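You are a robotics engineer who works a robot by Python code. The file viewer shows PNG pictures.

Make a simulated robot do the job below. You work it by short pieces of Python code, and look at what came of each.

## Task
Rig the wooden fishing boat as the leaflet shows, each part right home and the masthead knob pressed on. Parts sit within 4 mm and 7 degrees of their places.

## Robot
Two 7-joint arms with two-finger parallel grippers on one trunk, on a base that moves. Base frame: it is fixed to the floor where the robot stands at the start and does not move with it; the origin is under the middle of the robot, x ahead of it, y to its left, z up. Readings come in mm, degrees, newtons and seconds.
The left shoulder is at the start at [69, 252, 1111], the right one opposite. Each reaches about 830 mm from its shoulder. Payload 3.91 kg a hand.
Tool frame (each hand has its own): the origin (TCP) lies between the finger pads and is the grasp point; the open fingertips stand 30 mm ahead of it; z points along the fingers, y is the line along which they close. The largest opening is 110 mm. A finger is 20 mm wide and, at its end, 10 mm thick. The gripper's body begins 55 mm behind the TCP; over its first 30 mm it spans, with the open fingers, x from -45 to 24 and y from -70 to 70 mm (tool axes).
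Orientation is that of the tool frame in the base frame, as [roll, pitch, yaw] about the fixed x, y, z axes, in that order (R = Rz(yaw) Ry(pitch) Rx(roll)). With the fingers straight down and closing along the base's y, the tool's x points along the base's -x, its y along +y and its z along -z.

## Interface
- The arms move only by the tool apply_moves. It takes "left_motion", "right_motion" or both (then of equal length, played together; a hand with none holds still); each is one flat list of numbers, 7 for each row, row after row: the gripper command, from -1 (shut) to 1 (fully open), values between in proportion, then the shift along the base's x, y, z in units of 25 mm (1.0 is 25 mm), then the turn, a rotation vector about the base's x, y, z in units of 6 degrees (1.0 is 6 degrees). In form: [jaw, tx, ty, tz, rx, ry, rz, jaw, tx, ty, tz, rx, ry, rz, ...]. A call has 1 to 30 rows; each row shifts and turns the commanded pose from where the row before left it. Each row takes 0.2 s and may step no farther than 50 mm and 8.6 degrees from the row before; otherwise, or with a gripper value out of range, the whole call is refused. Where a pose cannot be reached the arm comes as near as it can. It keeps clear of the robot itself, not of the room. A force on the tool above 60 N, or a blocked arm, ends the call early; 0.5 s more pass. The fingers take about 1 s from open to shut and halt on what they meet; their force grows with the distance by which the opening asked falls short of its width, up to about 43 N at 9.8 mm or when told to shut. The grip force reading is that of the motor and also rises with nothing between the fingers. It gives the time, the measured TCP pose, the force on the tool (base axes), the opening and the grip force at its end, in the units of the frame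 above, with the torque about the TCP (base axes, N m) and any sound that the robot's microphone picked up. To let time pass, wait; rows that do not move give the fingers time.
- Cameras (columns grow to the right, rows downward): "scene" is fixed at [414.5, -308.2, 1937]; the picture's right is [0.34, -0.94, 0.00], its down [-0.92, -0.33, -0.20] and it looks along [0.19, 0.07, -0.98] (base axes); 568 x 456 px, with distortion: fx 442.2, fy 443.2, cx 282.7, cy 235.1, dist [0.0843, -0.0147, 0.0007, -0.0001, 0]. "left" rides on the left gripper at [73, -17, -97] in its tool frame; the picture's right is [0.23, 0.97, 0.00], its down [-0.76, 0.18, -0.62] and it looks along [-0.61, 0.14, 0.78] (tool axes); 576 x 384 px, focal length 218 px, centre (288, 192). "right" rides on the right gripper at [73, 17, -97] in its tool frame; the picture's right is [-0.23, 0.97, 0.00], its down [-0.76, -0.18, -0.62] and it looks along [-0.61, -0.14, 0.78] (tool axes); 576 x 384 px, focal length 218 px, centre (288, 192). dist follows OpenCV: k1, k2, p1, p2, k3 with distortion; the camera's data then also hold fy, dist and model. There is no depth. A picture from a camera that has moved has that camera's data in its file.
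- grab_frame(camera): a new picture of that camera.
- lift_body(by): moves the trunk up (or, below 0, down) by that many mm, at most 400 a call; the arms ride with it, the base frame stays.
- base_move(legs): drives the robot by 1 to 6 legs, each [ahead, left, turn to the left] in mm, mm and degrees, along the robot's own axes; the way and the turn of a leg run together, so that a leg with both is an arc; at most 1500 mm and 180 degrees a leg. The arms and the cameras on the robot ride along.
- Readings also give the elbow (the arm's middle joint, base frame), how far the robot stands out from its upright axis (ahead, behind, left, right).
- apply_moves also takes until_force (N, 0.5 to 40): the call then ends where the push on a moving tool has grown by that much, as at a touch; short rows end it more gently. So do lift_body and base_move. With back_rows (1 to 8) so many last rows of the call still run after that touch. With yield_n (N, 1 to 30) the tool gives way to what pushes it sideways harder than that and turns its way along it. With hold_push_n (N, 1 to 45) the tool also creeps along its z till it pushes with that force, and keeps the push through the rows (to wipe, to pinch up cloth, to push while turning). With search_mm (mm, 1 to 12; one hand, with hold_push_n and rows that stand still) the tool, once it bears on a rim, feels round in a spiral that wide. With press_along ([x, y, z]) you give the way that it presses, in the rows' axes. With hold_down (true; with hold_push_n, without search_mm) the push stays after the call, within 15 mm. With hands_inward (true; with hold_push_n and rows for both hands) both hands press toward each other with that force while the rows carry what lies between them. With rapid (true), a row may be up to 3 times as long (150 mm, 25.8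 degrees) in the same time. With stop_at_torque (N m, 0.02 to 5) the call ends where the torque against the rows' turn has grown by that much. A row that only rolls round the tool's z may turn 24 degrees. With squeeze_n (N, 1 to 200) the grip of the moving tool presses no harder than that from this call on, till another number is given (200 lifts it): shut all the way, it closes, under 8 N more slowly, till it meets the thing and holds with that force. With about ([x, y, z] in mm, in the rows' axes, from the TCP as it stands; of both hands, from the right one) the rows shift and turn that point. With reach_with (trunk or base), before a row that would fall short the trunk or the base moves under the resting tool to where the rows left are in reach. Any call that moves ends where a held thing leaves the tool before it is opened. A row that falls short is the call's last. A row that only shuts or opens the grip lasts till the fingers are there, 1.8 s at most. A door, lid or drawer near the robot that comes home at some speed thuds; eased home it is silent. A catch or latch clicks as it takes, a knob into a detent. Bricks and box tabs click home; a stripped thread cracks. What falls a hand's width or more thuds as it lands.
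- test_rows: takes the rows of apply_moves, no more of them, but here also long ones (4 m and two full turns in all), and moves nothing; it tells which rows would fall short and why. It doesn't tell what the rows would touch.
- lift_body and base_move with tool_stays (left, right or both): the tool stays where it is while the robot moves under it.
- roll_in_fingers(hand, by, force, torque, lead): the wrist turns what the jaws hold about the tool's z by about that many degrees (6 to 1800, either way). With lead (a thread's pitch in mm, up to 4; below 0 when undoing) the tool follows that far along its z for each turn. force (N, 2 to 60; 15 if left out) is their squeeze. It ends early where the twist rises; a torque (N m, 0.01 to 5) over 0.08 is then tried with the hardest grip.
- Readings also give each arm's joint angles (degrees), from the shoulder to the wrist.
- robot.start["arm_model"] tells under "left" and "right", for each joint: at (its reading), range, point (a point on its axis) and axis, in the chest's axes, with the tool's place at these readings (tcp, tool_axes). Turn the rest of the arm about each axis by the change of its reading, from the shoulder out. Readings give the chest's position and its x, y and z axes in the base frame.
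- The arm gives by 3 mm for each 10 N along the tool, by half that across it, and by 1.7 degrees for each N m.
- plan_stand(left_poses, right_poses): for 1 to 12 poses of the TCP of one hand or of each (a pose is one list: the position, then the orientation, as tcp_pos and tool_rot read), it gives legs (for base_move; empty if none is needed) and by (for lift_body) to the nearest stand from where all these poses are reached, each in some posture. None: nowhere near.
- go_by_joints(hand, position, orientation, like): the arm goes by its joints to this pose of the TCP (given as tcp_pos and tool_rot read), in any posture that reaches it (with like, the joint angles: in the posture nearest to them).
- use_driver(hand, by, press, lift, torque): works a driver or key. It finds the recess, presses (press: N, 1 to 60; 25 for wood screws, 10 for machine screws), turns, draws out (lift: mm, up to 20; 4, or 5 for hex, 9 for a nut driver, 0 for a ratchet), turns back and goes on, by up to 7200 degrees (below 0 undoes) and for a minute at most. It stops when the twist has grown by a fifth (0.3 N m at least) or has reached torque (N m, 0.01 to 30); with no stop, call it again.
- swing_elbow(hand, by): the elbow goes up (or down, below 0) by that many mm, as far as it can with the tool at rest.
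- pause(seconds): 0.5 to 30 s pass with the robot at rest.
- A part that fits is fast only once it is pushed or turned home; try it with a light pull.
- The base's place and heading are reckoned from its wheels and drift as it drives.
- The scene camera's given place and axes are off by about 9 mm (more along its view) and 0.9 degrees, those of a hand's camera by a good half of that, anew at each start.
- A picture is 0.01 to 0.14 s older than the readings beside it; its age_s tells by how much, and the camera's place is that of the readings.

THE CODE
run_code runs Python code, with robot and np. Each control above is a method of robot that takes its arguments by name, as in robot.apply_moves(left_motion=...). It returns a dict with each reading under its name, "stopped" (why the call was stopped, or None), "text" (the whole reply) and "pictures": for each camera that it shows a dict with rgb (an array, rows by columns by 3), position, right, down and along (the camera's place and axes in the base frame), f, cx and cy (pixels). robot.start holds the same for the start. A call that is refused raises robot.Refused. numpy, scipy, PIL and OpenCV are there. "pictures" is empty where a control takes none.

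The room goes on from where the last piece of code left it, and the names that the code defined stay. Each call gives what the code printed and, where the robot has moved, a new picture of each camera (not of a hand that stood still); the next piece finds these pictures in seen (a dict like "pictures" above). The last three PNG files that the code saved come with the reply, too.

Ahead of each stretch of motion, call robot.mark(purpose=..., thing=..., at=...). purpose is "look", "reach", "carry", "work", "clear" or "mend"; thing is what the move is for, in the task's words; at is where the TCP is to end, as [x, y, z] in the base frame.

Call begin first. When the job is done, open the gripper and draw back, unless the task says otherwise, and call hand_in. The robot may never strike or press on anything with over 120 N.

Request:
begin()

```text
The code runs in /workdir/runs/start0.
time: 0.0
left_tcp_pos: [362.3, 49.1, 1182.2]
left_tool_rot: [-180.0, 0.0, -179.9]
left_ft_force: [-0.2, -0.1, -0.1]
left_ft_torque: [0.01, 0.01, 0.0]
left_gripper_width: 109.9
left_grasp_force: 0.0
left_joint angles: [137.8, 16.7, -62.9, 103.8, 117.8, -115.2, 98.0]
left_elbow: [376.6, 322.7, 1229.5]
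right_tcp_pos: [317.1, -294.4, 1136.9]
right_tool_rot: [-180.0, 0.0, 179.9]
right_ft_force: [0.6, -0.7, 0.4]
right_ft_torque: [-0.02, 0.0, -0.01]
right_gripper_width: 109.9
right_grasp_force: 0.0
right_joint angles: [140.6, 66.2, -67.6, 128.9, -53.8, 115.2, -107.2]
right_elbow: [213.5, -542.0, 1182.0]
trunk travel left (down, up): [-375.0, 139.0]
robot x, y, heading: [0.7, 1.4, 0.2]
stands out: [447.0, 300.0, 389.0, 617.0]
chest position: [50.4, 1.0, 1121.0]
chest axes: [[0.8749, 0.0, -0.4843], [0.0, 1.0, 0.0], [0.4843, 0.0, 0.8749]]
at 0 s; pictures: scene, right, left
```

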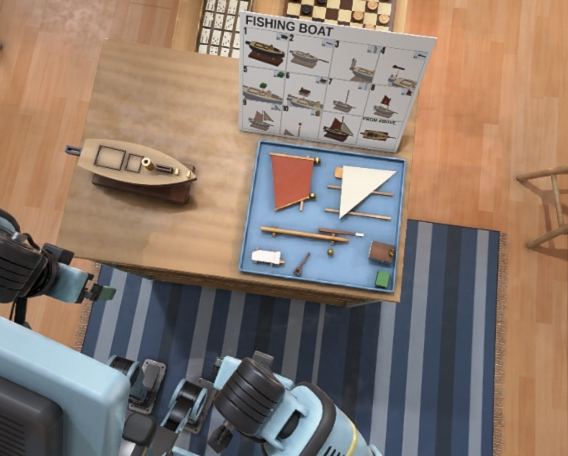

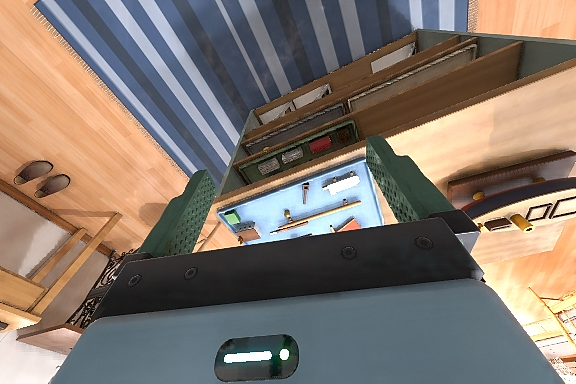

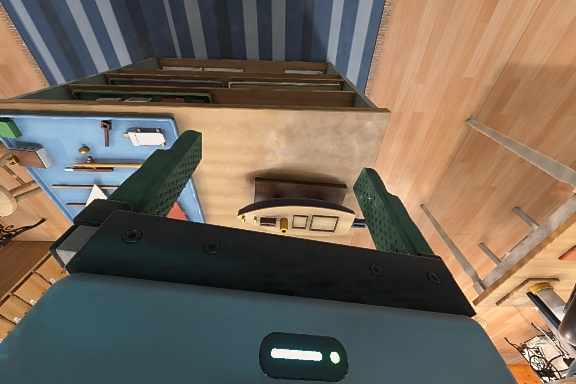

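```python
from PIL import Image
import cv2
print(robot.start.keys())
P=robot.start['pictures']
for k,v in P.items():
    print(k,{a:(b if a!='rgb' else b.shape) for a,b in v.items()})
def crop(img,x0,y0,x1,y1,s,name):
    im=Image.fromarray(img[y0:y1,x0:x1]).resize((int((x1-x0)*s),int((y1-y0)*s)),Image.LANCZOS); im.save(name)
sc=P['scene']['rgb']
crop(sc,230,0,445,160,6,'leaf.png')
crop(sc,230,130,420,305,6,'tray.png')
crop(sc,55,120,215,220,7,'boat.png')
print(robot.start['arm_model'])
```

```text
dict_keys(['stopped', 'text', 'time', 'left_tcp_pos', 'left_tool_rot', 'left_ft_force', 'left_ft_torque', 'left_gripper_width', 'left_grasp_force', 'left_joint angles', 'left_elbow', 'right_tcp_pos', 'right_tool_rot', 'right_ft_force', 'right_ft_torque', 'right_gripper_width', 'right_grasp_force', 'right_joint angles', 'right_elbow', 'trunk travel left (down, up)', 'robot x, y, heading', 'stands out', 'chest position', 'chest axes', 'pictures', 'arm_model'])
scene {'position': array([ 414.5, -308.2, 1937. ]), 'right': array([ 0.3406, -0.9402,  0.    ]), 'down': array([-0.9212, -0.3338, -0.1999]), 'along': array([ 0.1879,  0.0681, -0.9798]), 'f': 442.2, 'cx': 282.7, 'cy': 235.1, 'fy': 443.2, 'dist': array([ 0.0843, -0.0147,  0.0007, -0.0001,  0.    ]), 'model': 'radial', 'age_s': 0.055, 'rgb': (456, 568, 3)}
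right {'position': array([ 243.7, -276.2, 1233.8]), 'right': array([0.2292, 0.9734, 0.0014]), 'down': array([ 0.7608, -0.1801,  0.6236]), 'along': array([ 0.6073, -0.1419, -0.7817]), 'f': 218.5, 'cx': 288.0, 'cy': 192.0, 'age_s': 0.047, 'rgb': (384, 576, 3)}
left {'position': array([ 290.9,   32.1, 1278.8]), 'right': array([-0.229 ,  0.9735, -0.001 ]), 'down': array([0.7618, 0.1799, 0.6223]), 'along': array([ 0.6059,  0.1417, -0.7828]), 'f': 218.5, 'cx': 288.0, 'cy': 192.0, 'age_s': 0.026, 'rgb': (384, 576, 3)}
{'left': {'at': [137.75, 16.66, -62.86, 103.8, 117.8, -115.17, 97.96], 'range': [[-66.0, 170.0], [-23.0, 147.0], [-147.0, 147.0], [2.0, 144.0], [-164.0, 164.0], [-115.0, 115.0], [-172.0, 172.0]], 'point': [[20.0, 182.0, 0.0], [20.0, 252.0, 0.0], [84.3, 280.6, 70.8], [229.4, 321.9, 250.9], [216.0, 236.0, 305.8], [150.2, 48.8, 371.0], [176.8, 48.7, 322.9]], 'axis': [[0.0, -1.0, 0.0], [-0.7403, 0.0, 0.6723], [-0.6441, -0.2868, -0.7092], [0.7467, -0.437, -0.5015], [0.3149, 0.8963, -0.3122], [-0.8665, 0.1373, -0.4799], [-0.4844, 0.0005, 0.8749]], 'slides': [False, False, False, False, False, False, False], 'tcp': [242.2, 48.7, 204.8], 'tool_axes': [[-0.8749, -0.0012, -0.4844], [-0.0008, 1.0, -0.001], [0.4844, -0.0005, -0.8749]]}, 'right': {'at': [140.63, 66.24, -67.58, 128.86, -53.84, 115.16, -107.16], 'range': [[-66.0, 170.0], [-23.0, 147.0], [-147.0, 147.0], [2.0, 144.0], [-164.0, 164.0], [-115.0, 115.0], [-172.0, 172.0]], 'point': [[20.0, -182.0, 0.0], [20.0, -252.0, 0.0], [45.5, -343.4, 31.1], [112.3, -545.4, 130.6], [125.6, -474.8, 204.1], [131.4, -294.3, 309.0], [158.1, -294.2, 260.9]], 'axis': [[0.0, -1.0, 0.0], [0.7731, 0.0, -0.6343], [0.2556, -0.9152, 0.3115], [-0.9361, -0.1537, 0.3165], [0.0279, 0.8643, 0.5022], [-0.8355, 0.296, -0.463], [0.4849, 0.0007, -0.8746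]], 'slides': [False, False, False, False, False, False, False], 'tcp': [223.5, -294.1, 142.8], 'tool_axes': [[-0.8746, 0.0011, -0.4849], [0.0007, 1.0, 0.0011], [0.4849, 0.0007, -0.8746]]}}
at 0 s; pictures: leaf.png, tray.png, boat.png
```

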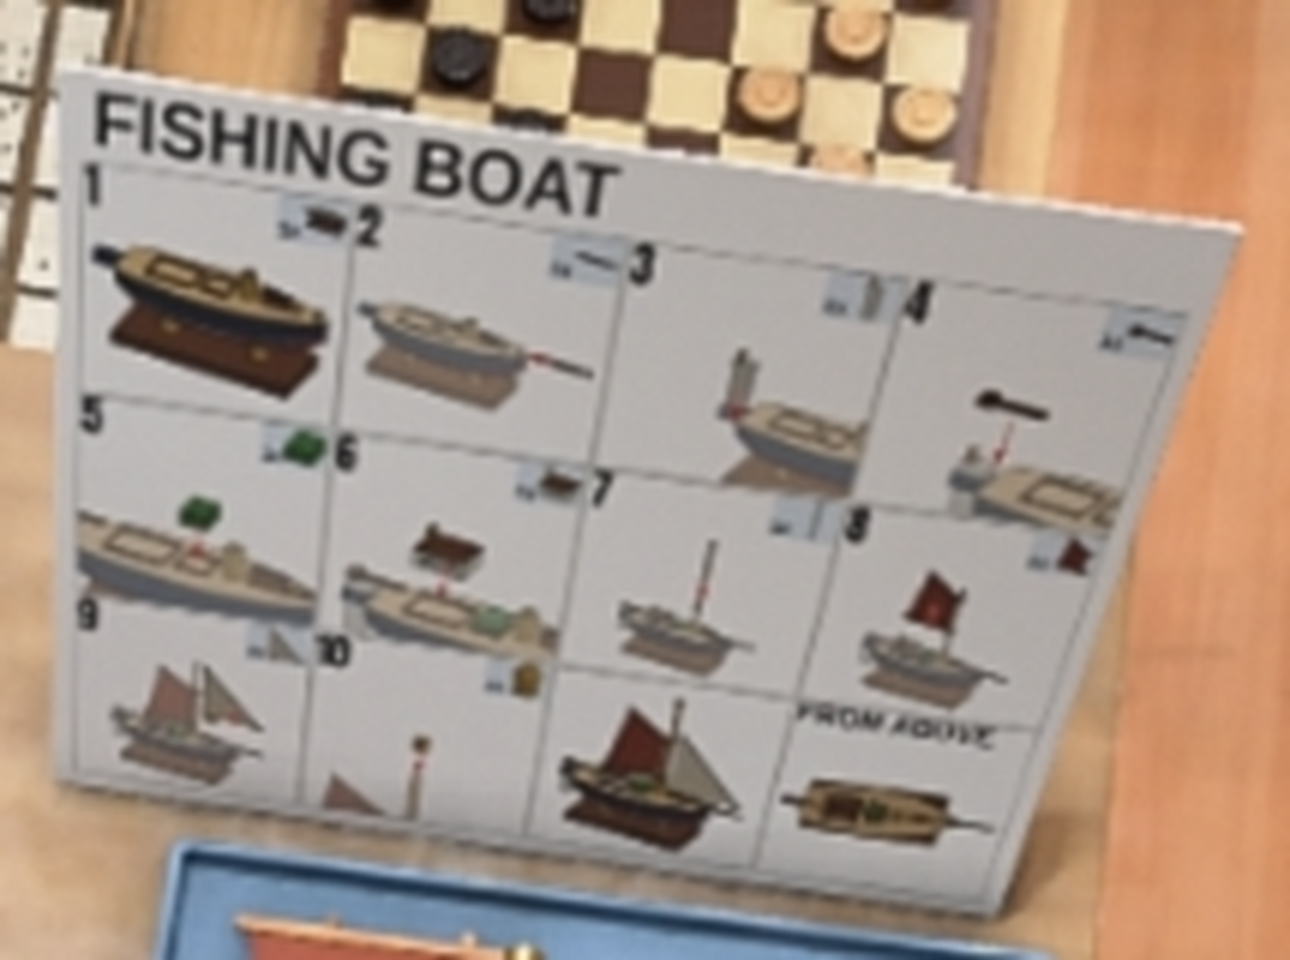

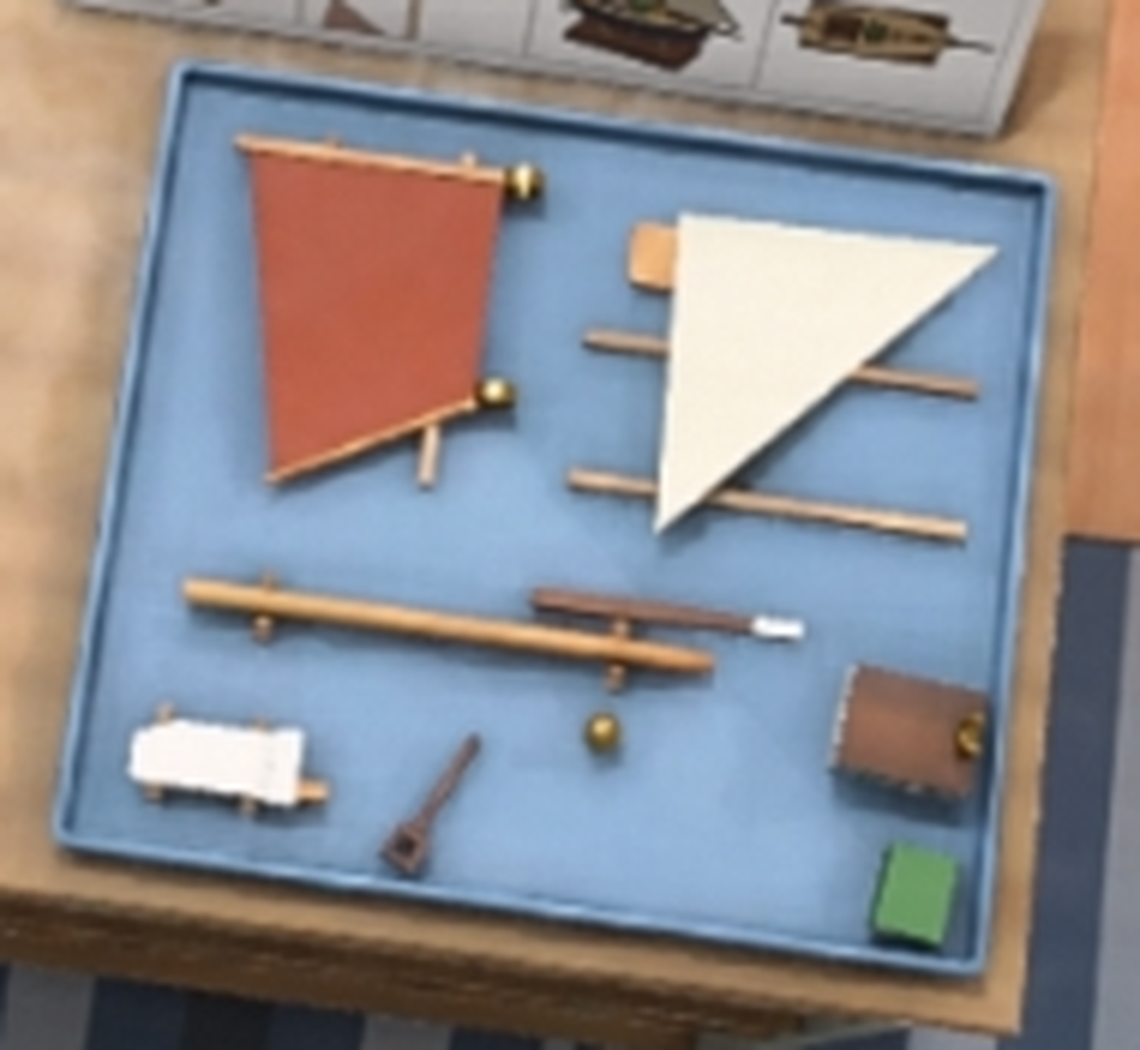

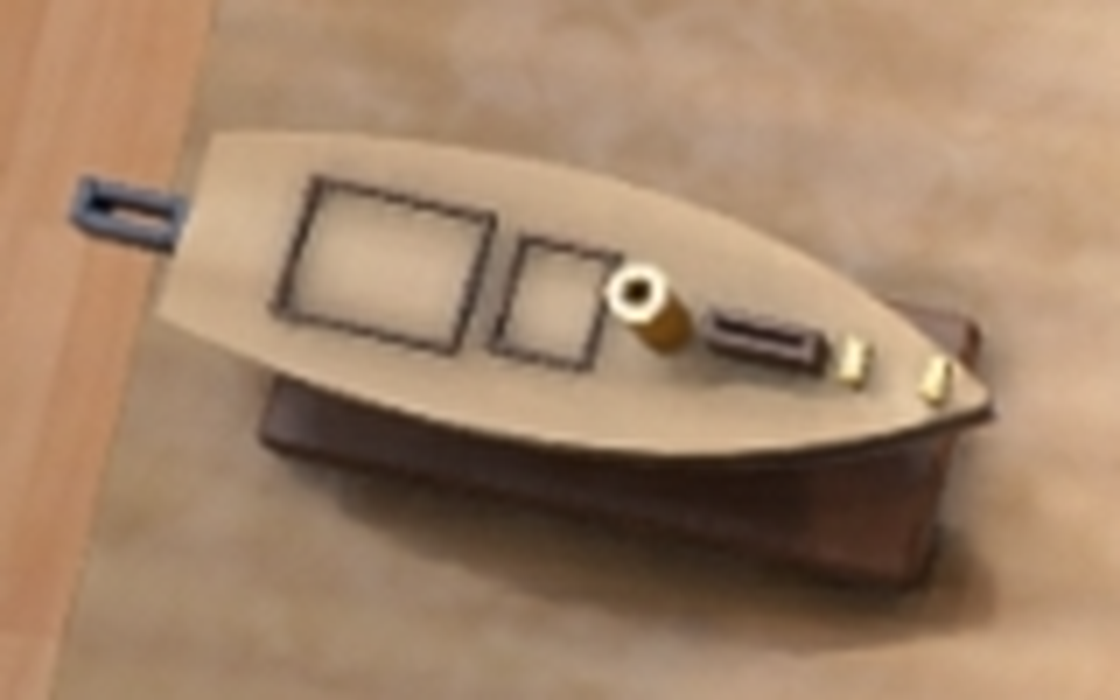

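```python
def crop(img,x0,y0,x1,y1,s,name,rot=False,grid=0):
    a=img[y0:y1,x0:x1]
    im=Image.fromarray(a).resize((int((x1-x0)*s),int((y1-y0)*s)),Image.BICUBIC)
    if grid:
        from PIL import ImageDraw
        d=ImageDraw.Draw(im)
        for x in range((x0//grid+1)*grid,x1,grid):
            X=(x-x0+0.5)*s; d.line([(X,0),(X,8)],fill=(255,0,0)); d.text((X+2,8),str(x),fill=(255,0,0))
            for y in range((y0//grid+1)*grid,y1,grid):
                Y=(y-y0+0.5)*s; d.line([(X-2,Y),(X+2,Y)],fill=(255,0,0)); d.line([(X,Y-2),(X,Y+2)],fill=(255,0,0))
        for y in range((y0//grid+1)*grid,y1,grid):
            Y=(y-y0+0.5)*s; d.line([(0,Y),(8,Y)],fill=(255,0,0)); d.text((10,Y-5),str(y),fill=(255,0,0))
    if rot: im=im.rotate(180)
    im.save(name)
crop(P['left']['rgb'],0,90,200,230,6,'l1.png',grid=20)
crop(P['left']['rgb'],220,160,400,250,7,'l2.png',grid=20)
crop(P['right']['rgb'],200,140,400,260,6,'r1.png',grid=20)
```

```text
at 0 s; pictures: l1.png, l2.png, r1.png
```

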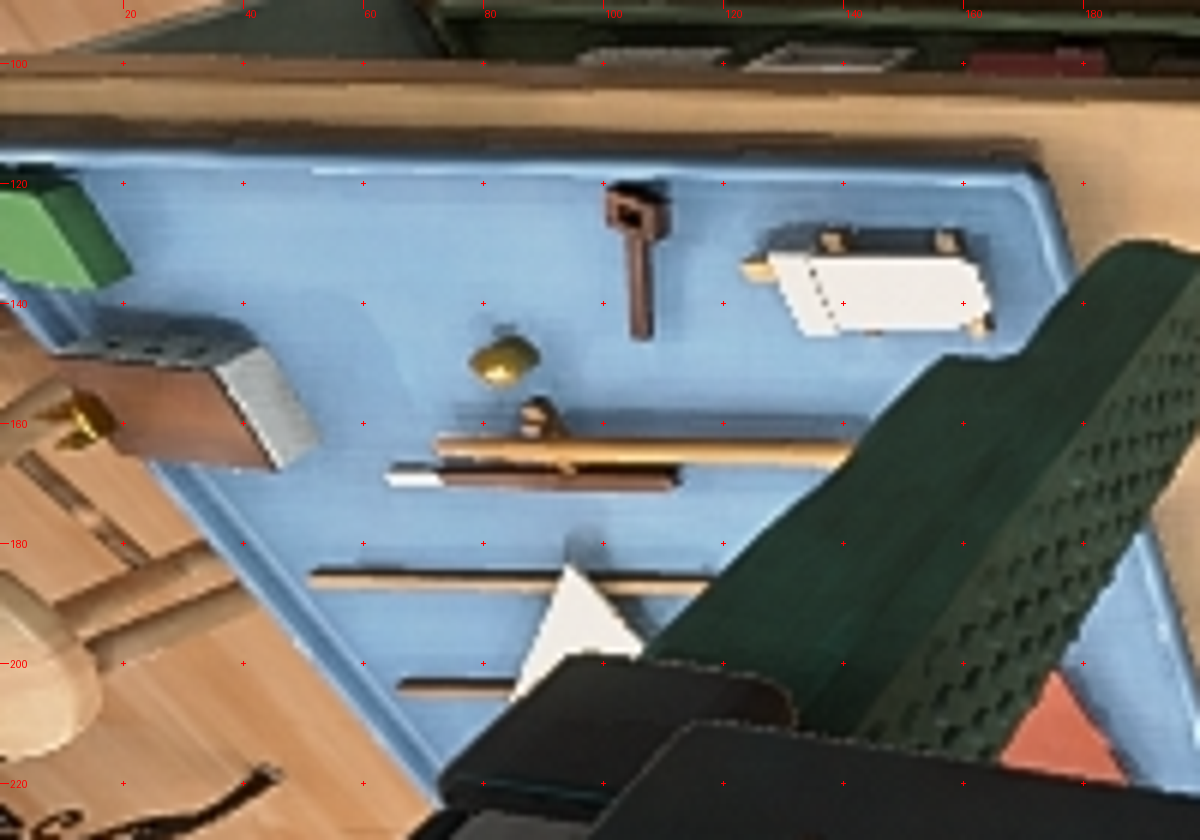

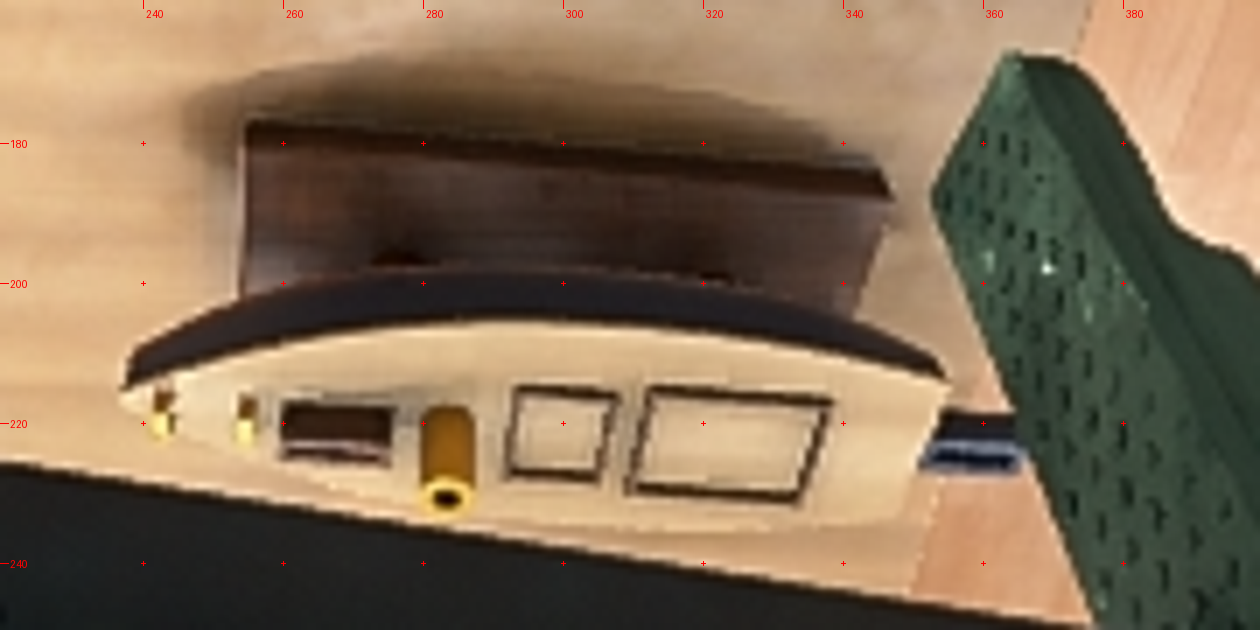

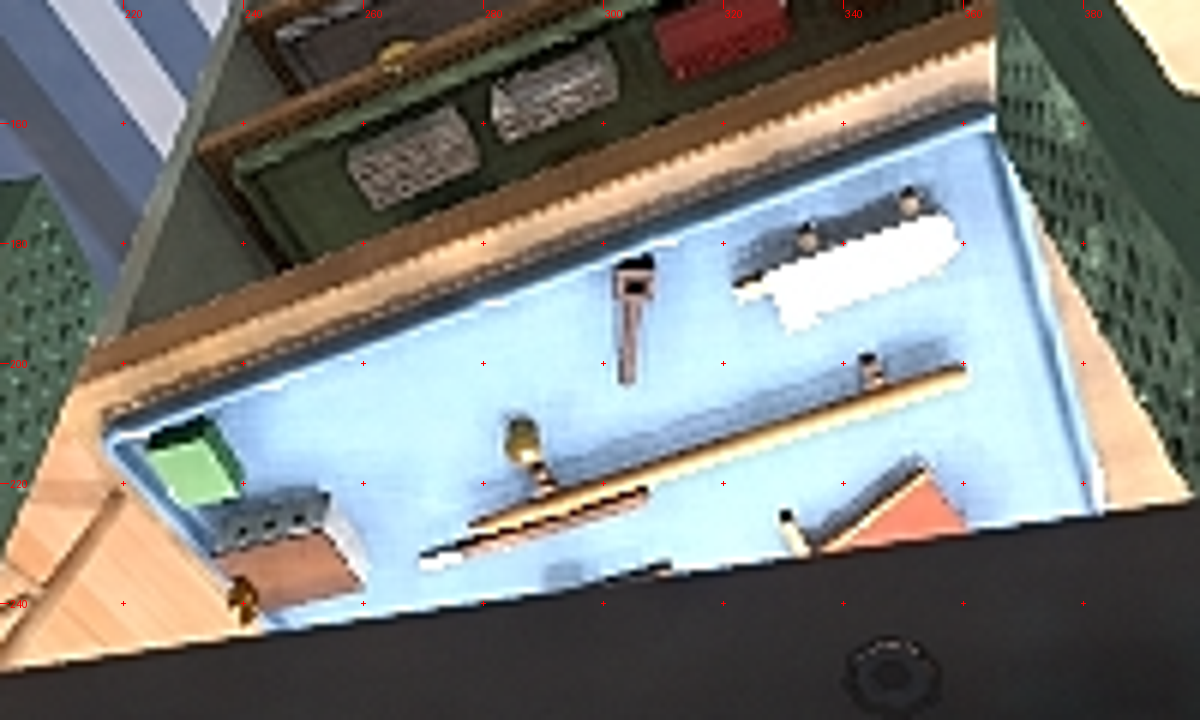

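```python
def ray(c,u,v):
    if 'dist' in c and c.get('dist') is not None:
        K=np.array([[c['f'],0,c['cx']],[0,c.get('fy',c['f']),c['cy']],[0,0,1]])
        p=cv2.undistortPoints(np.array([[[u,v]]],float),K,np.array(c['dist']))[0,0]
    else:
        p=np.array([(u-c['cx'])/c['f'],(v-c['cy'])/c['f']])
    d=np.array(c['along'])+p[0]*np.array(c['right'])+p[1]*np.array(c['down'])
    return np.array(c['position'],float),d/np.linalg.norm(d)
def proj(c,X):
    X=np.atleast_2d(np.array(X,float))-c['position']
    q=np.stack([X@c['right'],X@c['down'],X@c['along']],1)
    if 'dist' in c and c.get('dist') is not None:
        K=np.array([[c['f'],0,c['cx']],[0,c.get('fy',c['f']),c['cy']],[0,0,1]])
        return cv2.projectPoints(q,np.zeros(3),np.zeros(3),K,np.array(c['dist']))[0][:,0].squeeze()
    return np.stack([c['cx']+c['f']*q[:,0]/q[:,2],c['cy']+c['f']*q[:,1]/q[:,2]],1).squeeze()
def tri(obs):
    A=np.zeros((3,3));b=np.zeros(3)
    for c,u,v in obs:
        o,d=ray(c,u,v);M=np.eye(3)-np.outer(d,d);A+=M;b+=M@o
    X=np.linalg.solve(A,b)
    return X.round(1),[ (proj(c,X)-np.array([u,v])).round(1).tolist() for c,u,v in obs]
def onz(c,u,v,z):
    o,d=ray(c,u,v);return (o+d*(z-o[2])/d[2]).round(1)
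S,L,R=P['scene'],P['left'],P['right']
def tp(x,y): return (230+x/6-0.5,130+y/6-0.5)
def bp(x,y): return (55+x/7-0.5,120+y/7-0.5)
print('tiller hole',tri([(S,*tp(406,845)),(L,104.3,124.8),(R,305.3,187.3)]))
print('tiller hole LR',tri([(L,104.3,124.8),(R,305.3,187.3)]))
print('tiller tip',tri([(S,*tp(475,738)),(L,106.3,145.5),(R,303.7,203)]))
print('knob',tri([(S,*tp(603,732)),(L,83.4,149.3),(R,286.4,212.5)]))
print('sprit white',tri([(S,*tp(802,630)),(L,64,168.7),(R,269.5,233)]))
print('sprit heel',tri([(S,*tp(532,599)),(L,112,169),(R,307,222)]))
print('mast top',tri([(S,*tp(714,664)),(L,72.3,164),(R,278,227)]))
print('mast foot',tri([(S,*tp(185,591)),(R,360.5,202)]))
print('socket',tri([(S,*bp(637,291)),(L,283.1,230.5)]))
print('bow',tri([(S,*bp(990,400)),(L,236.7,216)]))
print('stern near',tri([(S,*bp(160,312)),(L,354.6,213.8)]))
print('sail peak',tri([(S,*tp(268,481)),(L,175,201),(R,353,217)]))
print('jib tip',tri([(S,*tp(657,533)),(L,94,183.5)]))
```

```text
tiller hole (array([ 551.4, -302.1,  833.2]), [[1.9, 1.8], [0.7, 1.1], [2.1, -0.1]])
tiller hole LR (array([ 552.8, -307. ,  828.8]), [[-0.2, 0.4], [0.0, -0.4]])
tiller tip (array([ 604.9, -315. ,  827.2]), [[2.1, 1.9], [0.9, 0.4], [2.2, 0.3]])
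knob (array([ 624.2, -364.5,  831. ]), [[1.9, 2.1], [1.2, 0.4], [1.9, 0.7]])
sprit white (array([ 694.6, -430.1,  827.8]), [[1.9, 2.3], [1.5, 0.2], [1.7, 0.9]])
sprit heel (array([ 669.8, -318.2,  829.1]), [[2.2, 1.7], [0.5, 0.7], [2.1, -0.2]])
mast top (array([ 667.3, -398.2,  836. ]), [[1.7, 1.8], [1.1, -0.2], [1.7, 0.9]])
mast foot (array([ 624.6, -178. ,  834.2]), [[2.4, 0.6], [2.7, -0.5]])
socket (array([657.3, 112.7, 952.5]), [[2.7, 2.0], [2.6, 2.0]])
bow (array([670.6,   2.5, 918.1]), [[1.5, 1.8], [1.7, 1.6]])
stern near (array([606.7, 275.9, 910.5]), [[4.0, 1.5], [3.7, 1.7]])
sail peak (array([ 697.7, -186.4,  831.6]), [[1.6, -5.8], [-5.0, -12.0], [7.2, 4.7]])
jib tip (array([ 708.7, -353.9,  850.5]), [[0.5, 1.4], [1.2, 1.3]])
at 0 s; pictures: none, as the robot has not moved
```

```python
from scipy.spatial.transform import Rotation as Rot
for n,(u,v) in dict(fl=(59,252),fr=(400,302),br=(421,70),bl=(105,40),leafL=(240,130),leafR=(397,152),trayFL=(239,270),trayFR=(394,292),trayBR=(406,159),trayBL=(259,140)).items():
    print(n,onz(S,u,v,820))
for n,(x,y) in dict(boomaft=(238,145),ring1=(524,183),ring2=(495,392),peak=(268,481),jibhead=(998,247),jibtack=(680,213),jibclew=(657,533),cabin=(910,730),hatch=(915,893),rudder=(215,763)).items():
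    print(n,onz(S,*tp(x,y),845))
print('wheel',onz(S,152,365,60),onz(S,120,358,300),onz(S,205,385,60))
crop(sc,0,200,400,456,3,'a.png')
def RfromZY(z,y):
    z=np.array(z,float);z/=np.linalg.norm(z);y=np.array(y,float);y-=z*(y@z);y/=np.linalg.norm(y)
    return np.stack([np.cross(y,z),y,z],1)
def rpy(Rm): return Rot.from_matrix(Rm).as_euler('xyz',degrees=True).round(2).tolist()
def Rm(r): return Rot.from_euler('xyz',r,degrees=True).as_matrix()
def pose(p,R_): return [float(x) for x in p]+rpy(R_)
dn=[0,0,-1]
Rp=[pose([690,-410,855],RfromZY(dn,[1,0.2,0])),pose([675,-40,945],RfromZY(dn,[1,0.12,0])),pose([800,-400,870],RfromZY(dn,[1,0,0])),pose([780,-200,870],RfromZY(dn,[1,0,0])),pose([640,200,960],RfromZY(dn,[1,0.12,0])),pose([635,290,970],RfromZY(dn,[1,0.12,0]))]
print(robot.plan_stand(right_poses=Rp))
for p in Rp: print(p,robot.plan_stand(right_poses=[p])['text'])
```

```text
fl [397.2 282.3 820. ]
fr [ 569.  -561.9  820. ]
br [1190.5 -429.7  820. ]
bl [976.6 415.8 820. ]
leafL [860.7 -24.1 820. ]
leafR [ 943.8 -439.6  820. ]
trayFL [ 506.4 -157.1  820. ]
trayFR [ 587.4 -541.   820. ]
trayBR [ 933.  -467.7  820. ]
trayBL [851.6 -82.1 820. ]
boomaft [ 815.5 -125.3  845. ]
ring1 [ 841.4 -248.   845. ]
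ring2 [ 748.4 -267.1  845. ]
peak [ 678.6 -189.3  845. ]
jibhead [ 882.5 -449.   845. ]
jibtack [ 851.3 -315.9  845. ]
jibclew [ 713.3 -351.8  845. ]
cabin [ 669.2 -476.8  845. ]
hatch [ 605.4 -498.8  845. ]
rudder [ 557.7 -210.2  845. ]
wheel [ 93.5 136.2  60. ] [119.6 193.9 300. ] [ 93.5 -93.3  60. ]
{'stopped': None, 'text': 'legs: [[150.0, -75.0, 0.0], [0.0, 0.0, 60.0]]\nby: 100.0', 'legs': [[150.0, -75.0, 0.0], [0.0, 0.0, 60.0]], 'by': 100.0, 'pictures': {}}
[690.0, -410.0, 855.0, -180.0, 0.0, 101.31] legs: [[150.0, 0.0, 0.0], [0.0, 0.0, 15.0]]
by: 100.0
[675.0, -40.0, 945.0, 180.0, 0.0, 96.84] legs: [[150.0, 0.0, 0.0], [0.0, 0.0, 15.0]]
by: 100.0
[800.0, -400.0, 870.0, 180.0, 0.0, 90.0] legs: [[150.0, -150.0, 0.0], [0.0, 0.0, 30.0]]
by: 100.0
[780.0, -200.0, 870.0, 180.0, 0.0, 90.0] legs: [[150.0, 0.0, 0.0], [0.0, 0.0, 30.0]]
by: 100.0
[640.0, 200.0, 960.0, 180.0, 0.0, 96.84] legs: [[75.0, 225.0, 0.0], [0.0, 0.0, 15.0]]
by: 100.0
[635.0, 290.0, 970.0, 180.0, 0.0, 96.84] legs: [[75.0, 300.0, 0.0], [0.0, 0.0, 15.0]]
by: 100.0
at 0 s; pictures: scene, a.png
```

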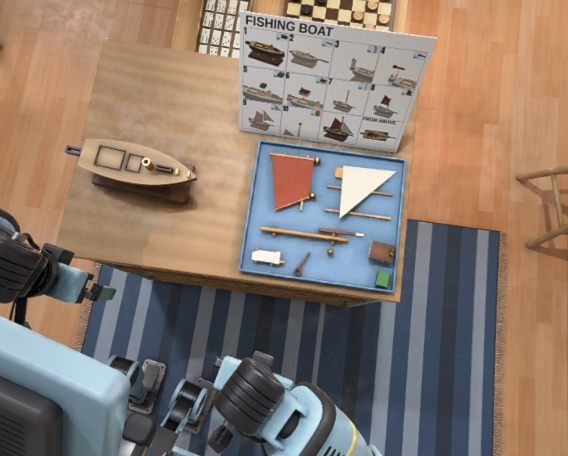

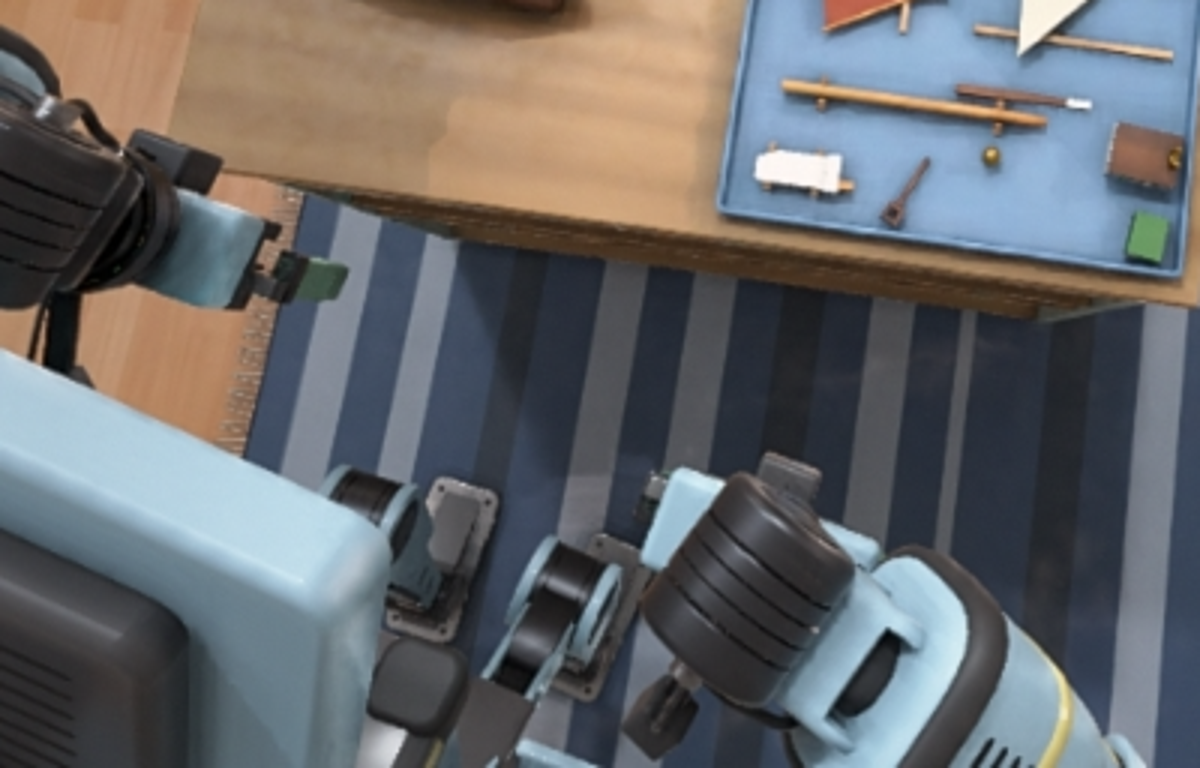

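```python
from scipy.optimize import least_squares
AM=robot.start['arm_model']
def fk(h,q,full=False):
    m=AM[h];Rr=np.eye(3);t=np.zeros(3);pts=[];axs=[]
    for i in range(7):
        a=np.array(m['axis'][i]);a/=np.linalg.norm(a);p=np.array(m['point'][i])
        pts.append(Rr@p+t);axs.append(Rr@a)
        th=np.radians(q[i]-m['at'][i]);K=np.array([[0,-a[2],a[1]],[a[2],0,-a[0]],[-a[1],a[0],0]])
        Ri=np.eye(3)+np.sin(th)*K+(1-np.cos(th))*K@K
        t=Rr@(p-Ri@p)+t;Rr=Rr@Ri
    pos=Rr@np.array(m['tcp'])+t;Rt=Rr@np.array(m['tool_axes']).T
    return (pos,Rt,np.array(pts),np.array(axs)) if full else (pos,Rt)
def chest(r): return np.array(r['chest position']),np.array(r['chest axes']).T
cp,cR=chest(robot.start)
for h in('left','right'):
    p,R_=fk(h,AM[h]['at']);print(cR@p+cp,rpy(cR@R_))
def ik(h,p,R_,q0,ch,iters=60,null=0.15):
    cp,cR=ch;p=cR.T@(np.array(p,float)-cp);R_=cR.T@R_
    rg=np.array(AM[h]['range']);q=np.array(q0,float);mid=rg.mean(1);half=(rg[:,1]-rg[:,0])/2
    for it in range(iters):
        pos,Rt,pts,axs=fk(h,q,True)
        e=np.r_[(p-pos)/300,Rot.from_matrix(R_@Rt.T).as_rotvec()]
        J=np.vstack([np.cross(axs,pos-pts).T/300,axs.T])
        Jp=J.T@np.linalg.inv(J@J.T+1e-3*np.eye(6))
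        x=(q-mid)/half
        g=-null*x**5 if it<iters-8 else 0*x
        dq=Jp@e+(np.eye(7)-Jp@J)@g
        n=np.abs(dq).max()
        if n>0.35:dq*=0.35/n
        q=np.clip(q+np.degrees(dq),rg[:,0],rg[:,1])
    pos,Rt,pts,axs=fk(h,q,True)
    err=np.linalg.norm(p-pos)+5*np.degrees(np.linalg.norm(Rot.from_matrix(R_@Rt.T).as_rotvec()))
    marg=np.minimum(q-rg[:,0],rg[:,1]-q)
    return q,err,marg.min(),cR@pts[3]+cp
def RfromZX(z,x):
    z=np.array(z,float);z/=np.linalg.norm(z);x=np.array(x,float);x-=z*(x@z);x/=np.linalg.norm(x)
    return np.stack([x,np.cross(z,x),z],1)
U=np.array([0.98,0.2,0]);V=np.array([-0.2,0.98,0]);up=np.array([0,0,1.])
bx=np.array([0.12,-0.993,0]);by=np.array([0.993,0.12,0])
poses=dict(sprit=([690,-410,855],RfromZX(dn,-V)),spritP=([675,-40,945],RfromZX(dn,bx)),rud=([558,-220,860],RfromZX(dn,-V)),rudP=([610,290,990],RfromZX(by,up)),
 til=([575,-308,855],RfromZX(dn,[1,-.25,0])),tilP=([637,260,980],RfromZX(dn,bx)),til2=([575,-308,855],RfromZX(dn,[-1,.25,0])),tilP2=([637,260,980],RfromZX(dn,-bx)),
 hatch=([605,-499,860],RfromZX(dn,-U)),hatchP=([648,150,945],RfromZX(dn,-by)),cab=([669,-477,865],RfromZX(dn,-V)),cabP=([640,200,960],RfromZX(dn,-bx)),cab2=([669,-477,865],RfromZX(dn,V)),cabP2=([640,200,960],RfromZX(dn,bx)),
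 mast=([635,-230,860],RfromZX(dn,-V)),mastP=([635,110,1000],RfromZX(by,up)),sail=([770,-200,865],RfromZX(dn,-U)),jib=([810,-370,870],RfromZX(dn,-V)),jibP=([640,60,1000],RfromZX(by,up)),knob=([624,-364,855],RfromZX(dn,-U)),knobP=([657,112,1180],RfromZX(dn,-U)))
def stand(u,v,hd,dz=0):
    Rz=Rm([0,0,hd]);return (u*U+v*V+Rz@cp+[0,0,dz],Rz@cR)
seeds=[AM['right']['at'],[90,30,0,70,0,60,0],[100,40,-60,70,60,-60,60],[100,40,-60,70,-60,60,-60]]
import time;t=time.time()
for st in [(200,0,11.5,0),(200,-50,25,0),(200,0,11.5,80)]:
    print(st)
    for n,(p,R_) in poses.items():
        r=[ik('right',p,R_,s,stand(*st),40) for s in seeds[:1]]
        for x in r: print('  ',n,x[0].round(),round(x[1],1),round(x[2]),x[3].round())
print(time.time()-t)
```

```text
[ 361.48542   49.7     1182.88206] [-179.97, 0.0, -179.93]
[ 315.09819 -293.1     1137.69467] [179.96, 0.04, 179.94]
(200, 0, 11.5, 0)
   sprit [ 103.   90.  -86.  104.  -93.   79. -172.] 419.3 0 [ 406. -513. 1106.]
   spritP [ 119.   43.  -86.  115.  -88.   94. -172.] 105.8 0 [ 612. -341. 1114.]
   rud [ 106.   84.  -92.  144. -103.   83. -172.] 187.7 0 [ 440. -501. 1096.]
   rudP [ 159.  -23. -134.   98. -120.   99. -172.] 426.0 0 [ 520.    3. 1285.]
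   til [  93.   98.  -80.  137. -100.   76. -172.] 611.9 0 [ 367. -522. 1123.]
   tilP [ 124.   -9.  -85.   70.  -87.   95. -172.] 70.2 0 [ 612.  -46. 1141.]
   til2 [  93.   98.  -81.  136. -100.   76. -115.] 0.0 8 [ 367. -522. 1123.]
   tilP2 [131.  -9. -95.  70. -77.  88.  -7.] 0.0 14 [ 607.  -47. 1175.]
   hatch [  96.  108.  -85.  107.  -88.   72. -172.] 43.0 0 [ 312. -525. 1143.]
   hatchP [127.  11. -95.  94. -83.  86. -92.] 0.0 29 [ 642. -158. 1154.]
   cab [ 106.   97.  -88.  100.  -90.   79. -172.] 476.7 0 [ 369. -522. 1115.]
   cabP [129.   2. -96.  85. -79.  86.  -3.] 0.0 25 [ 631. -108. 1168.]
   cab2 [ 99.  97. -82. 100. -90.  78. -87.] 0.0 37 [ 370. -521. 1119.]
   cabP2 [ 123.    2.  -88.   85.  -87.   93. -172.] 51.1 0 [ 635. -108. 1133.]
   mast [ 112.   78.  -94.  129.  -98.   82. -172.] 233.2 0 [ 470. -487. 1097.]
   mastP [ 168.  -23. -139.  130. -125.   96. -172.] 151.1 0 [ 490.   -5. 1323.]
   sail [ 111.   60.  -89.   99.  -95.   85. -140.] 0.0 30 [ 556. -420. 1086.]
   jib [ 111.   69.  -87.   80.  -92.   84. -172.] 437.1 0 [ 515. -457. 1091.]
   jibP [ 167.  -23. -144.  137. -130.   99. -172.] 86.3 0 [ 497.   -6. 1318.]
   knob [  93.   97.  -79.  122.  -95.   76. -154.] 0.0 18 [ 370. -521. 1122.]
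   knobP [ 150.   13.  -87.   81.  -61.  104. -108.] 0.0 11 [ 599. -178. 1283.]
(200, -50, 25, 0)
   sprit [  99.  112.  -89.  118.  -92.   71. -172.] 390.1 0 [ 427. -536. 1145.]
   spritP [ 119.   55.  -85.  126.  -87.   94. -172.] 44.7 0 [ 677. -348. 1114.]
   rud [  56.  105.  -53.  144. -108.   67. -172.] 267.3 0 [ 500. -510. 1176.]
   rudP [ 154.  -23. -139.   94. -113.  101. -172.] 376.3 0 [ 544.   35. 1265.]
   til [  66.  121.  -72.  144. -103.   51. -172.] 612.1 0 [ 428. -514. 1233.]
   tilP [ 125.    1.  -88.   76.  -84.   93. -172.] 21.6 0 [ 664.  -47. 1149.]
   til2 [  89.  117.  -87.  144. -104.   66. -106.] 49.9 0 [ 408. -534. 1175.]
   tilP2 [131.   1. -96.  77. -77.  88.   3.] 0.0 24 [ 660.  -48. 1176.]
   hatch [  98.  130.  -95.  119.  -88.   65. -172.] 33.6 0 [ 326. -532. 1179.]
   hatchP [127.  21. -95. 102. -83.  86. -81.] 0.0 29 [ 701. -154. 1152.]
   cab [ 107.  120.  -94.  113.  -90.   75. -172.] 456.5 0 [ 378. -541. 1137.]
   cabP [129.  12. -96.  92. -80.  86.   7.] 0.0 29 [ 687. -105. 1167.]
   cab2 [ 97. 120. -89. 113. -87.  69. -83.] 0.0 27 [ 386. -538. 1162.]
   cabP2 [ 125.   12.  -91.   92.  -84.   90. -172.] 0.7 0 [ 689. -105. 1147.]
   mast [  90.   95.  -77.  141. -101.   79. -172.] 182.2 0 [ 520. -508. 1116.]
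   mastP [ 166.  -23. -140.  130. -114.   99. -172.] 113.0 0 [ 510.   19. 1315.]
   sail [ 104.   77.  -84.  114.  -96.   84. -130.] 0.0 30 [ 598. -454. 1089.]
   jib [ 105.   91.  -85.   97.  -91.   81. -172.] 392.5 0 [ 534. -501. 1109.]
   jibP [ 165.  -23. -143.  139. -118.  102. -172.] 49.1 0 [ 516.   20. 1310.]
   knob [  89.  118.  -85.  135.  -96.   65. -148.] 0.0 9 [ 403. -534. 1178.]
   knobP [150.  22. -87.  89. -61. 105. -96.] 0.0 10 [ 662. -183. 1279.]
(200, 0, 11.5, 80)
   sprit [  98.   86.  -94.  100.  -96.   66. -172.] 416.9 0 [ 425. -506. 1171.]
   spritP [ 123.   42. -105.  115.  -92.   77. -172.] 103.7 0 [ 615. -335. 1204.]
   rud [ 118.   78. -122.  138. -116.   69. -172.] 163.6 0 [ 468. -488. 1173.]
   rudP [ 137.  -23. -144.   92. -128.  108. -172.] 432.0 0 [ 570.    9. 1261.]
   til [  85.   92.  -88.  131. -112.   65. -172.] 595.2 0 [ 394. -516. 1182.]
   tilP [ 119.   -9.  -94.   71.  -89.   87. -172.] 68.4 0 [ 614.  -47. 1188.]
   til2 [  85.   92.  -88.  131. -111.   65. -111.] 0.0 13 [ 394. -516. 1183.]
   tilP2 [121.  -9. -97.  71. -85.  84.  -6.] 0.0 14 [ 613.  -46. 1201.]
   hatch [  88.  102.  -91.  103.  -90.   58. -172.] 37.0 0 [ 344. -524. 1213.]
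   hatchP [118.  10. -98.  93. -92.  82. -92.] 0.0 33 [ 644. -155. 1181.]
   cab [  98.   93.  -94.   95.  -92.   65. -172.] 475.5 0 [ 391. -517. 1184.]
   cabP [120.   2. -98.  85. -88.  82.  -2.] 0.0 25 [ 635. -106. 1193.]
   cab2 [ 93.  93. -89.  95. -91.  65. -87.] 0.0 49 [ 392. -517. 1186.]
   cabP2 [ 119.    2.  -97.   85.  -90.   83. -172.] 50.7 0 [ 635. -106. 1187.]
   mast [ 120.   73. -119.  124. -106.   67. -172.] 218.4 0 [ 495. -472. 1179.]
   mastP [ 146.  -23. -147.  122. -132.  108. -172.] 153.0 0 [ 556.    5. 1307.]
   sail [ 103.   57.  -91.   95. -100.   76. -141.] 0.0 31 [ 559. -411. 1134.]
   jib [ 104.   66.  -92.   75.  -92.   73. -172.] 442.6 0 [ 524. -447. 1149.]
   jibP [ 146.  -23. -147.  129. -136.  111. -172.] 80.0 0 [ 557.    5. 1304.]
   knob [  87.   92.  -86.  117. -103.   64. -152.] 0.0 20 [ 394. -516. 1184.]
   knobP [ 142.   15.  -89.   91.  -67.   97. -103.] 0.0 18 [ 620. -191. 1322.]
1.3660709857940674
at 0 s; pictures: none, as the robot has not moved
```

```python
rng=np.random.default_rng(0)
def best(h,p,R_,ch,branch,n=8):
    out=None
    for k in range(n):
        q0=[rng.uniform(40,130),rng.uniform(10,70),rng.uniform(-100,-20),rng.uniform(60,110),rng.uniform(-120,120),branch*60,rng.uniform(-120,120)]
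        q,e,m,el=ik(h,p,R_,q0,ch,40)
        if e<2 and np.sign(q[5])==branch and (out is None or m>out[2]): out=(q,e,m,el)
    return out
posesL=dict(rud=poses['rud'],rudP=poses['rudP'],mast=poses['mast'],mastP=poses['mastP'],sail=poses['sail'],sailtop=([657,170,1230],RfromZX(bx,up)),sailP=([657,170,1020],RfromZX(bx,up)),til=poses['til'],til2=poses['til2'],tilP=poses['tilP'],tilP2=poses['tilP2'])
for st in [(190,-20,11.5,0)]:
    print(st)
    for h,ps in(('right',poses),('left',posesL)):
      for n,(p,R_) in ps.items():
        s=''
        for br in(1,-1):
            x=best(h,p,R_,stand(*st),br)
            s+=' | '+(f"{x[0].round().astype(int).tolist()} m{round(x[2])} el{x[3].round().astype(int).tolist()}" if x else 'none')
        print(h,n,s)
```

```text
(190, -20, 11.5, 0)
right sprit  | [115, 88, -97, 106, -93, 79, 108] m36 el[412, -531, 1105] | [103, 88, -85, 106, 87, -80, -72] m35 el[412, -531, 1103]
right spritP  | [150, 32, -124, 112, -70, 66, 162] m10 el[594, -315, 1249] | [124, 39, -92, 112, 94, -90, -13] m25 el[614, -342, 1135]
right rud  | [100, 79, -85, 143, -103, 85, 155] m1 el[459, -510, 1084] | [102, 79, -87, 143, 77, -85, -25] m1 el[459, -510, 1085]
right rudP  | none | [77, -22, -82, 86, -46, -102, -108] m1 el[498, -22, 916]
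right til  | [102, 94, -88, 137, -101, 79, 70] m7 el[382, -540, 1110] | [100, 94, -86, 137, 80, -79, -110] m7 el[382, -540, 1110]
right tilP  | [144, -18, -116, 62, -52, 75, 163] m5 el[561, -33, 1231] | [125, -14, -87, 62, 95, -94, -10] m9 el[592, -44, 1147]
right til2  | [98, 94, -84, 137, -100, 79, -110] m7 el[382, -540, 1111] | [87, 94, -74, 137, 80, -78, 70] m7 el[383, -539, 1115]
right tilP2  | [131, -14, -97, 62, -75, 87, -11] m9 el[587, -45, 1176] | [115, -16, -72, 62, 77, -105, 170] m2 el[590, -37, 1099]
right hatch  | [14, 131, -42, 110, -45, 31, 162] m10 el[432, -458, 1302] | [52, 112, -54, 110, 102, -57, 2] m34 el[345, -530, 1214]
right hatchP  | [126, 7, -94, 89, -83, 87, -94] m28 el[634, -158, 1150] | [123, 7, -91, 89, 94, -89, 86] m26 el[635, -158, 1137]
right cab  | [60, 98, -47, 102, -87, 73, 96] m42 el[379, -539, 1141] | [59, 98, -46, 102, 94, -73, -84] m42 el[380, -539, 1142]
right cabP  | [126, -2, -92, 79, -83, 89, -5] m21 el[621, -108, 1151] | none
right cab2  | [61, 97, -48, 102, -87, 74, -84] m41 el[379, -539, 1140] | [87, 96, -71, 102, 90, -77, 96] m38 el[375, -541, 1122]
right cabP2  | [145, -7, -116, 79, -57, 70, 168] m4 el[588, -90, 1242] | [125, -2, -91, 79, 96, -90, -5] m21 el[622, -108, 1147]
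right mast  | [94, 74, -74, 128, -101, 88, 144] m16 el[480, -496, 1067] | [104, 74, -85, 128, 81, -85, -36] m16 el[483, -496, 1082]
right mastP  | [43, -6, -57, 125, 117, 77, 42] m17 el[391, -139, 797] | [57, 2, -66, 125, -56, -91, -130] m19 el[465, -164, 821]
right sail  | [113, 56, -91, 98, -94, 84, -138] m31 el[563, -427, 1088] | [110, 56, -87, 98, 84, -86, 42] m29 el[562, -427, 1079]
right jib  | [113, 67, -90, 80, -91, 84, 103] m31 el[520, -471, 1094] | [103, 66, -76, 80, 84, -88, -77] m27 el[518, -470, 1074]
right jibP  | [34, -5, -48, 133, 120, 67, 34] m11 el[342, -155, 784] | [67, 15, -73, 133, -48, -102, -122] m11 el[526, -227, 859]
right knob  | [95, 94, -80, 123, -96, 78, -150] m21 el[380, -540, 1114] | [101, 94, -86, 123, 84, -78, 30] m21 el[380, -540, 1112]
right knobP  | [149, 9, -87, 75, -62, 104, -109] m11 el[593, -176, 1280] | [148, 8, -84, 75, 116, -106, 72] m9 el[596, -175, 1274]
left rud  | none | none
left rudP  | none | none
left mast  | none | none
left mastP  | [142, -6, -129, 130, -160, 114, 142] m1 el[521, 285, 1225] | [70, 12, -74, 130, -42, -95, -120] m14 el[416, 363, 865]
left sail  | none | none
left sailtop  | [125, 47, -78, 102, -11, 41, -66] m42 el[405, 547, 1144] | [97, 33, -37, 102, 127, -56, 145] m27 el[447, 496, 1027]
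left sailP  | [89, 45, -66, 103, -27, 43, -81] m41 el[384, 538, 996] | [64, 25, -25, 103, 114, -66, 126] m41 el[376, 444, 875]
left til  | none | none
left til2  | none | none
left tilP  | [133, 36, -98, 106, -79, 87, -26] m28 el[446, 503, 1178] | [124, 36, -87, 106, 96, -95, 155] m17 el[452, 505, 1140]
left tilP2  | [148, 32, -117, 106, -68, 74, 150] m22 el[436, 482, 1244] | [126, 36, -88, 106, 97, -94, -25] m21 el[451, 505, 1145]
at 0 s; pictures: none, as the robot has not moved
```

```python
def tilt(z,x,a):  # tilt fingers by a toward -x
    z=np.array(z,float);x=np.array(x,float);c,s=np.cos(np.radians(a)),np.sin(np.radians(a))
    return RfromZX(c*z-s*x,c*x+s*z)
ps=dict(poses)
ps['rud']=([558,-235,855],tilt(dn,-V,35));ps['rudP']=([615,290,1000],tilt(by,up,35))
ps['mast']=([635,-245,855],tilt(dn,-V,25));ps['mastP']=([635,110,1020],tilt(by,up,25))
ps['jibP']=([640,60,1000],tilt(by,up,20));ps['jib']=([810,-370,870],tilt(dn,-V,20))
for k in('til2','tilP2','cab2','cabP2','cabP'):ps.pop(k)
ps['cabP']=([640,200,960],RfromZX(dn,bx))
sd=[[100,50,-80,100,90,-85,-30],[70,10,-60,100,-40,-90,-120],[70,10,-60,100,30,-90,-60]]
t=time.time()
for st in [(170,30,11.5,0),(200,40,11.5,0),(170,0,25,0),(170,30,25,0),(150,0,35,0),(170,30,25,80),(140,30,25,0)]:
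    s=''
    for n,(p,R_) in ps.items():
        r=[ik('right',p,R_,q0,stand(*st),40) for q0 in sd]
        r=[x for x in r if x[1]<2 and x[0][5]<0]
        s+=f" {n}:{round(max(x[2] for x in r)) if r else 'X'}"
    print(st,s)
print(time.time()-t)
```

```text
(170, 30, 11.5, 0)  sprit:34 spritP:23 rud:22 rudP:12 til:16 tilP:17 hatch:43 hatchP:25 cab:43 mast:33 mastP:12 sail:28 jib:23 jibP:5 knob:31 knobP:8 cabP:24
(200, 40, 11.5, 0)  sprit:47 spritP:23 rud:19 rudP:12 til:13 tilP:21 hatch:40 hatchP:26 cab:44 mast:29 mastP:7 sail:28 jib:24 jibP:X knob:28 knobP:9 cabP:25
(170, 0, 25, 0)  sprit:38 spritP:21 rud:13 rudP:16 til:6 tilP:23 hatch:23 hatchP:25 cab:33 mast:22 mastP:6 sail:30 jib:39 jibP:X knob:21 knobP:7 cabP:24
(170, 30, 25, 0)  sprit:38 spritP:20 rud:17 rudP:15 til:10 tilP:23 hatch:24 hatchP:24 cab:34 mast:26 mastP:1 sail:31 jib:29 jibP:X knob:26 knobP:6 cabP:24
(150, 0, 35, 0)  sprit:26 spritP:18 rud:14 rudP:14 til:7 tilP:22 hatch:19 hatchP:23 cab:22 mast:23 mastP:X sail:36 jib:36 jibP:X knob:19 knobP:4 cabP:23
(170, 30, 25, 80)  sprit:44 spritP:22 rud:24 rudP:15 til:16 tilP:27 hatch:32 hatchP:28 cab:40 mast:32 mastP:4 sail:44 jib:38 jibP:X knob:30 knobP:13 cabP:28
(140, 30, 25, 0)  sprit:43 spritP:21 rud:21 rudP:17 til:15 tilP:22 hatch:29 hatchP:24 cab:38 mast:31 mastP:6 sail:30 jib:28 jibP:X knob:30 knobP:6 cabP:24
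7.279564619064331
at 0 s; pictures: none, as the robot has not moved
```

```python
robot.mark(purpose="reach",thing="boat parts in the tray",at=[540,-160,1217])
r=robot.base_move(legs=[[162,44,13]]);print(r['text'])
r=robot.lift_body(by=80);print(r['text'])
```

```text
time: 2.0
left_tcp_pos: [496.6, 192.8, 1181.6]
left_tool_rot: [-180.0, 0.0, -166.8]
left_ft_force: [-0.3, 1.2, 0.7]
left_ft_torque: [0.05, 0.0, 0.0]
left_gripper_width: 109.9
left_grasp_force: 0.0
left_joint angles: [137.8, 16.7, -62.9, 103.8, 117.8, -115.2, 98.0]
left_elbow: [443.5, 463.4, 1229.0]
right_tcp_pos: [529.0, -152.4, 1138.1]
right_tool_rot: [179.9, 0.1, -166.9]
right_ft_force: [-0.3, -1.1, -0.4]
right_ft_torque: [-0.01, -0.02, -0.01]
right_gripper_width: 109.9
right_grasp_force: 0.0
right_joint angles: [140.6, 66.2, -67.6, 128.9, -53.8, 115.2, -107.2]
right_elbow: [485.9, -420.5, 1180.5]
trunk travel left (down, up): [-375.0, 139.0]
robot x, y, heading: [155.6, 63.8, 12.9]
stands out: [446.0, 300.0, 389.0, 617.0]
chest position: [203.5, 73.2, 1120.9]
chest axes: [[0.852, 0.1995, -0.484], [-0.2279, 0.9737, 0.0001], [0.4713, 0.1102, 0.8751]]
time: 3.5
left_tcp_pos: [498.0, 191.7, 1262.0]
left_tool_rot: [-180.0, 0.1, -166.8]
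left_ft_force: [-0.1, 1.5, 0.9]
left_ft_torque: [-0.01, -0.01, 0.0]
left_gripper_width: 109.9
left_grasp_force: 0.2
left_joint angles: [128.5, 16.8, -64.6, 100.7, 115.0, -115.2, 93.5]
left_elbow: [422.6, 454.8, 1308.3]
right_tcp_pos: [530.5, -151.8, 1216.0]
right_tool_rot: [179.9, 0.1, -166.9]
right_ft_force: [-0.9, -0.9, 0.4]
right_ft_torque: [0.0, 0.03, -0.01]
right_gripper_width: 109.9
right_grasp_force: 0.0
right_joint angles: [129.9, 64.8, -68.6, 125.9, -57.9, 115.0, -109.9]
right_elbow: [472.7, -416.5, 1259.1]
trunk travel left (down, up): [-455.0, 59.0]
robot x, y, heading: [155.9, 63.9, 12.9]
stands out: [435.0, 280.0, 390.0, 613.0]
chest position: [182.3, 67.9, 1201.5]
chest axes: [[0.9135, 0.214, -0.3461], [-0.2281, 0.9736, 0.0001], [0.337, 0.0788, 0.9382]]
at 4 s; pictures: scene, right, left
```

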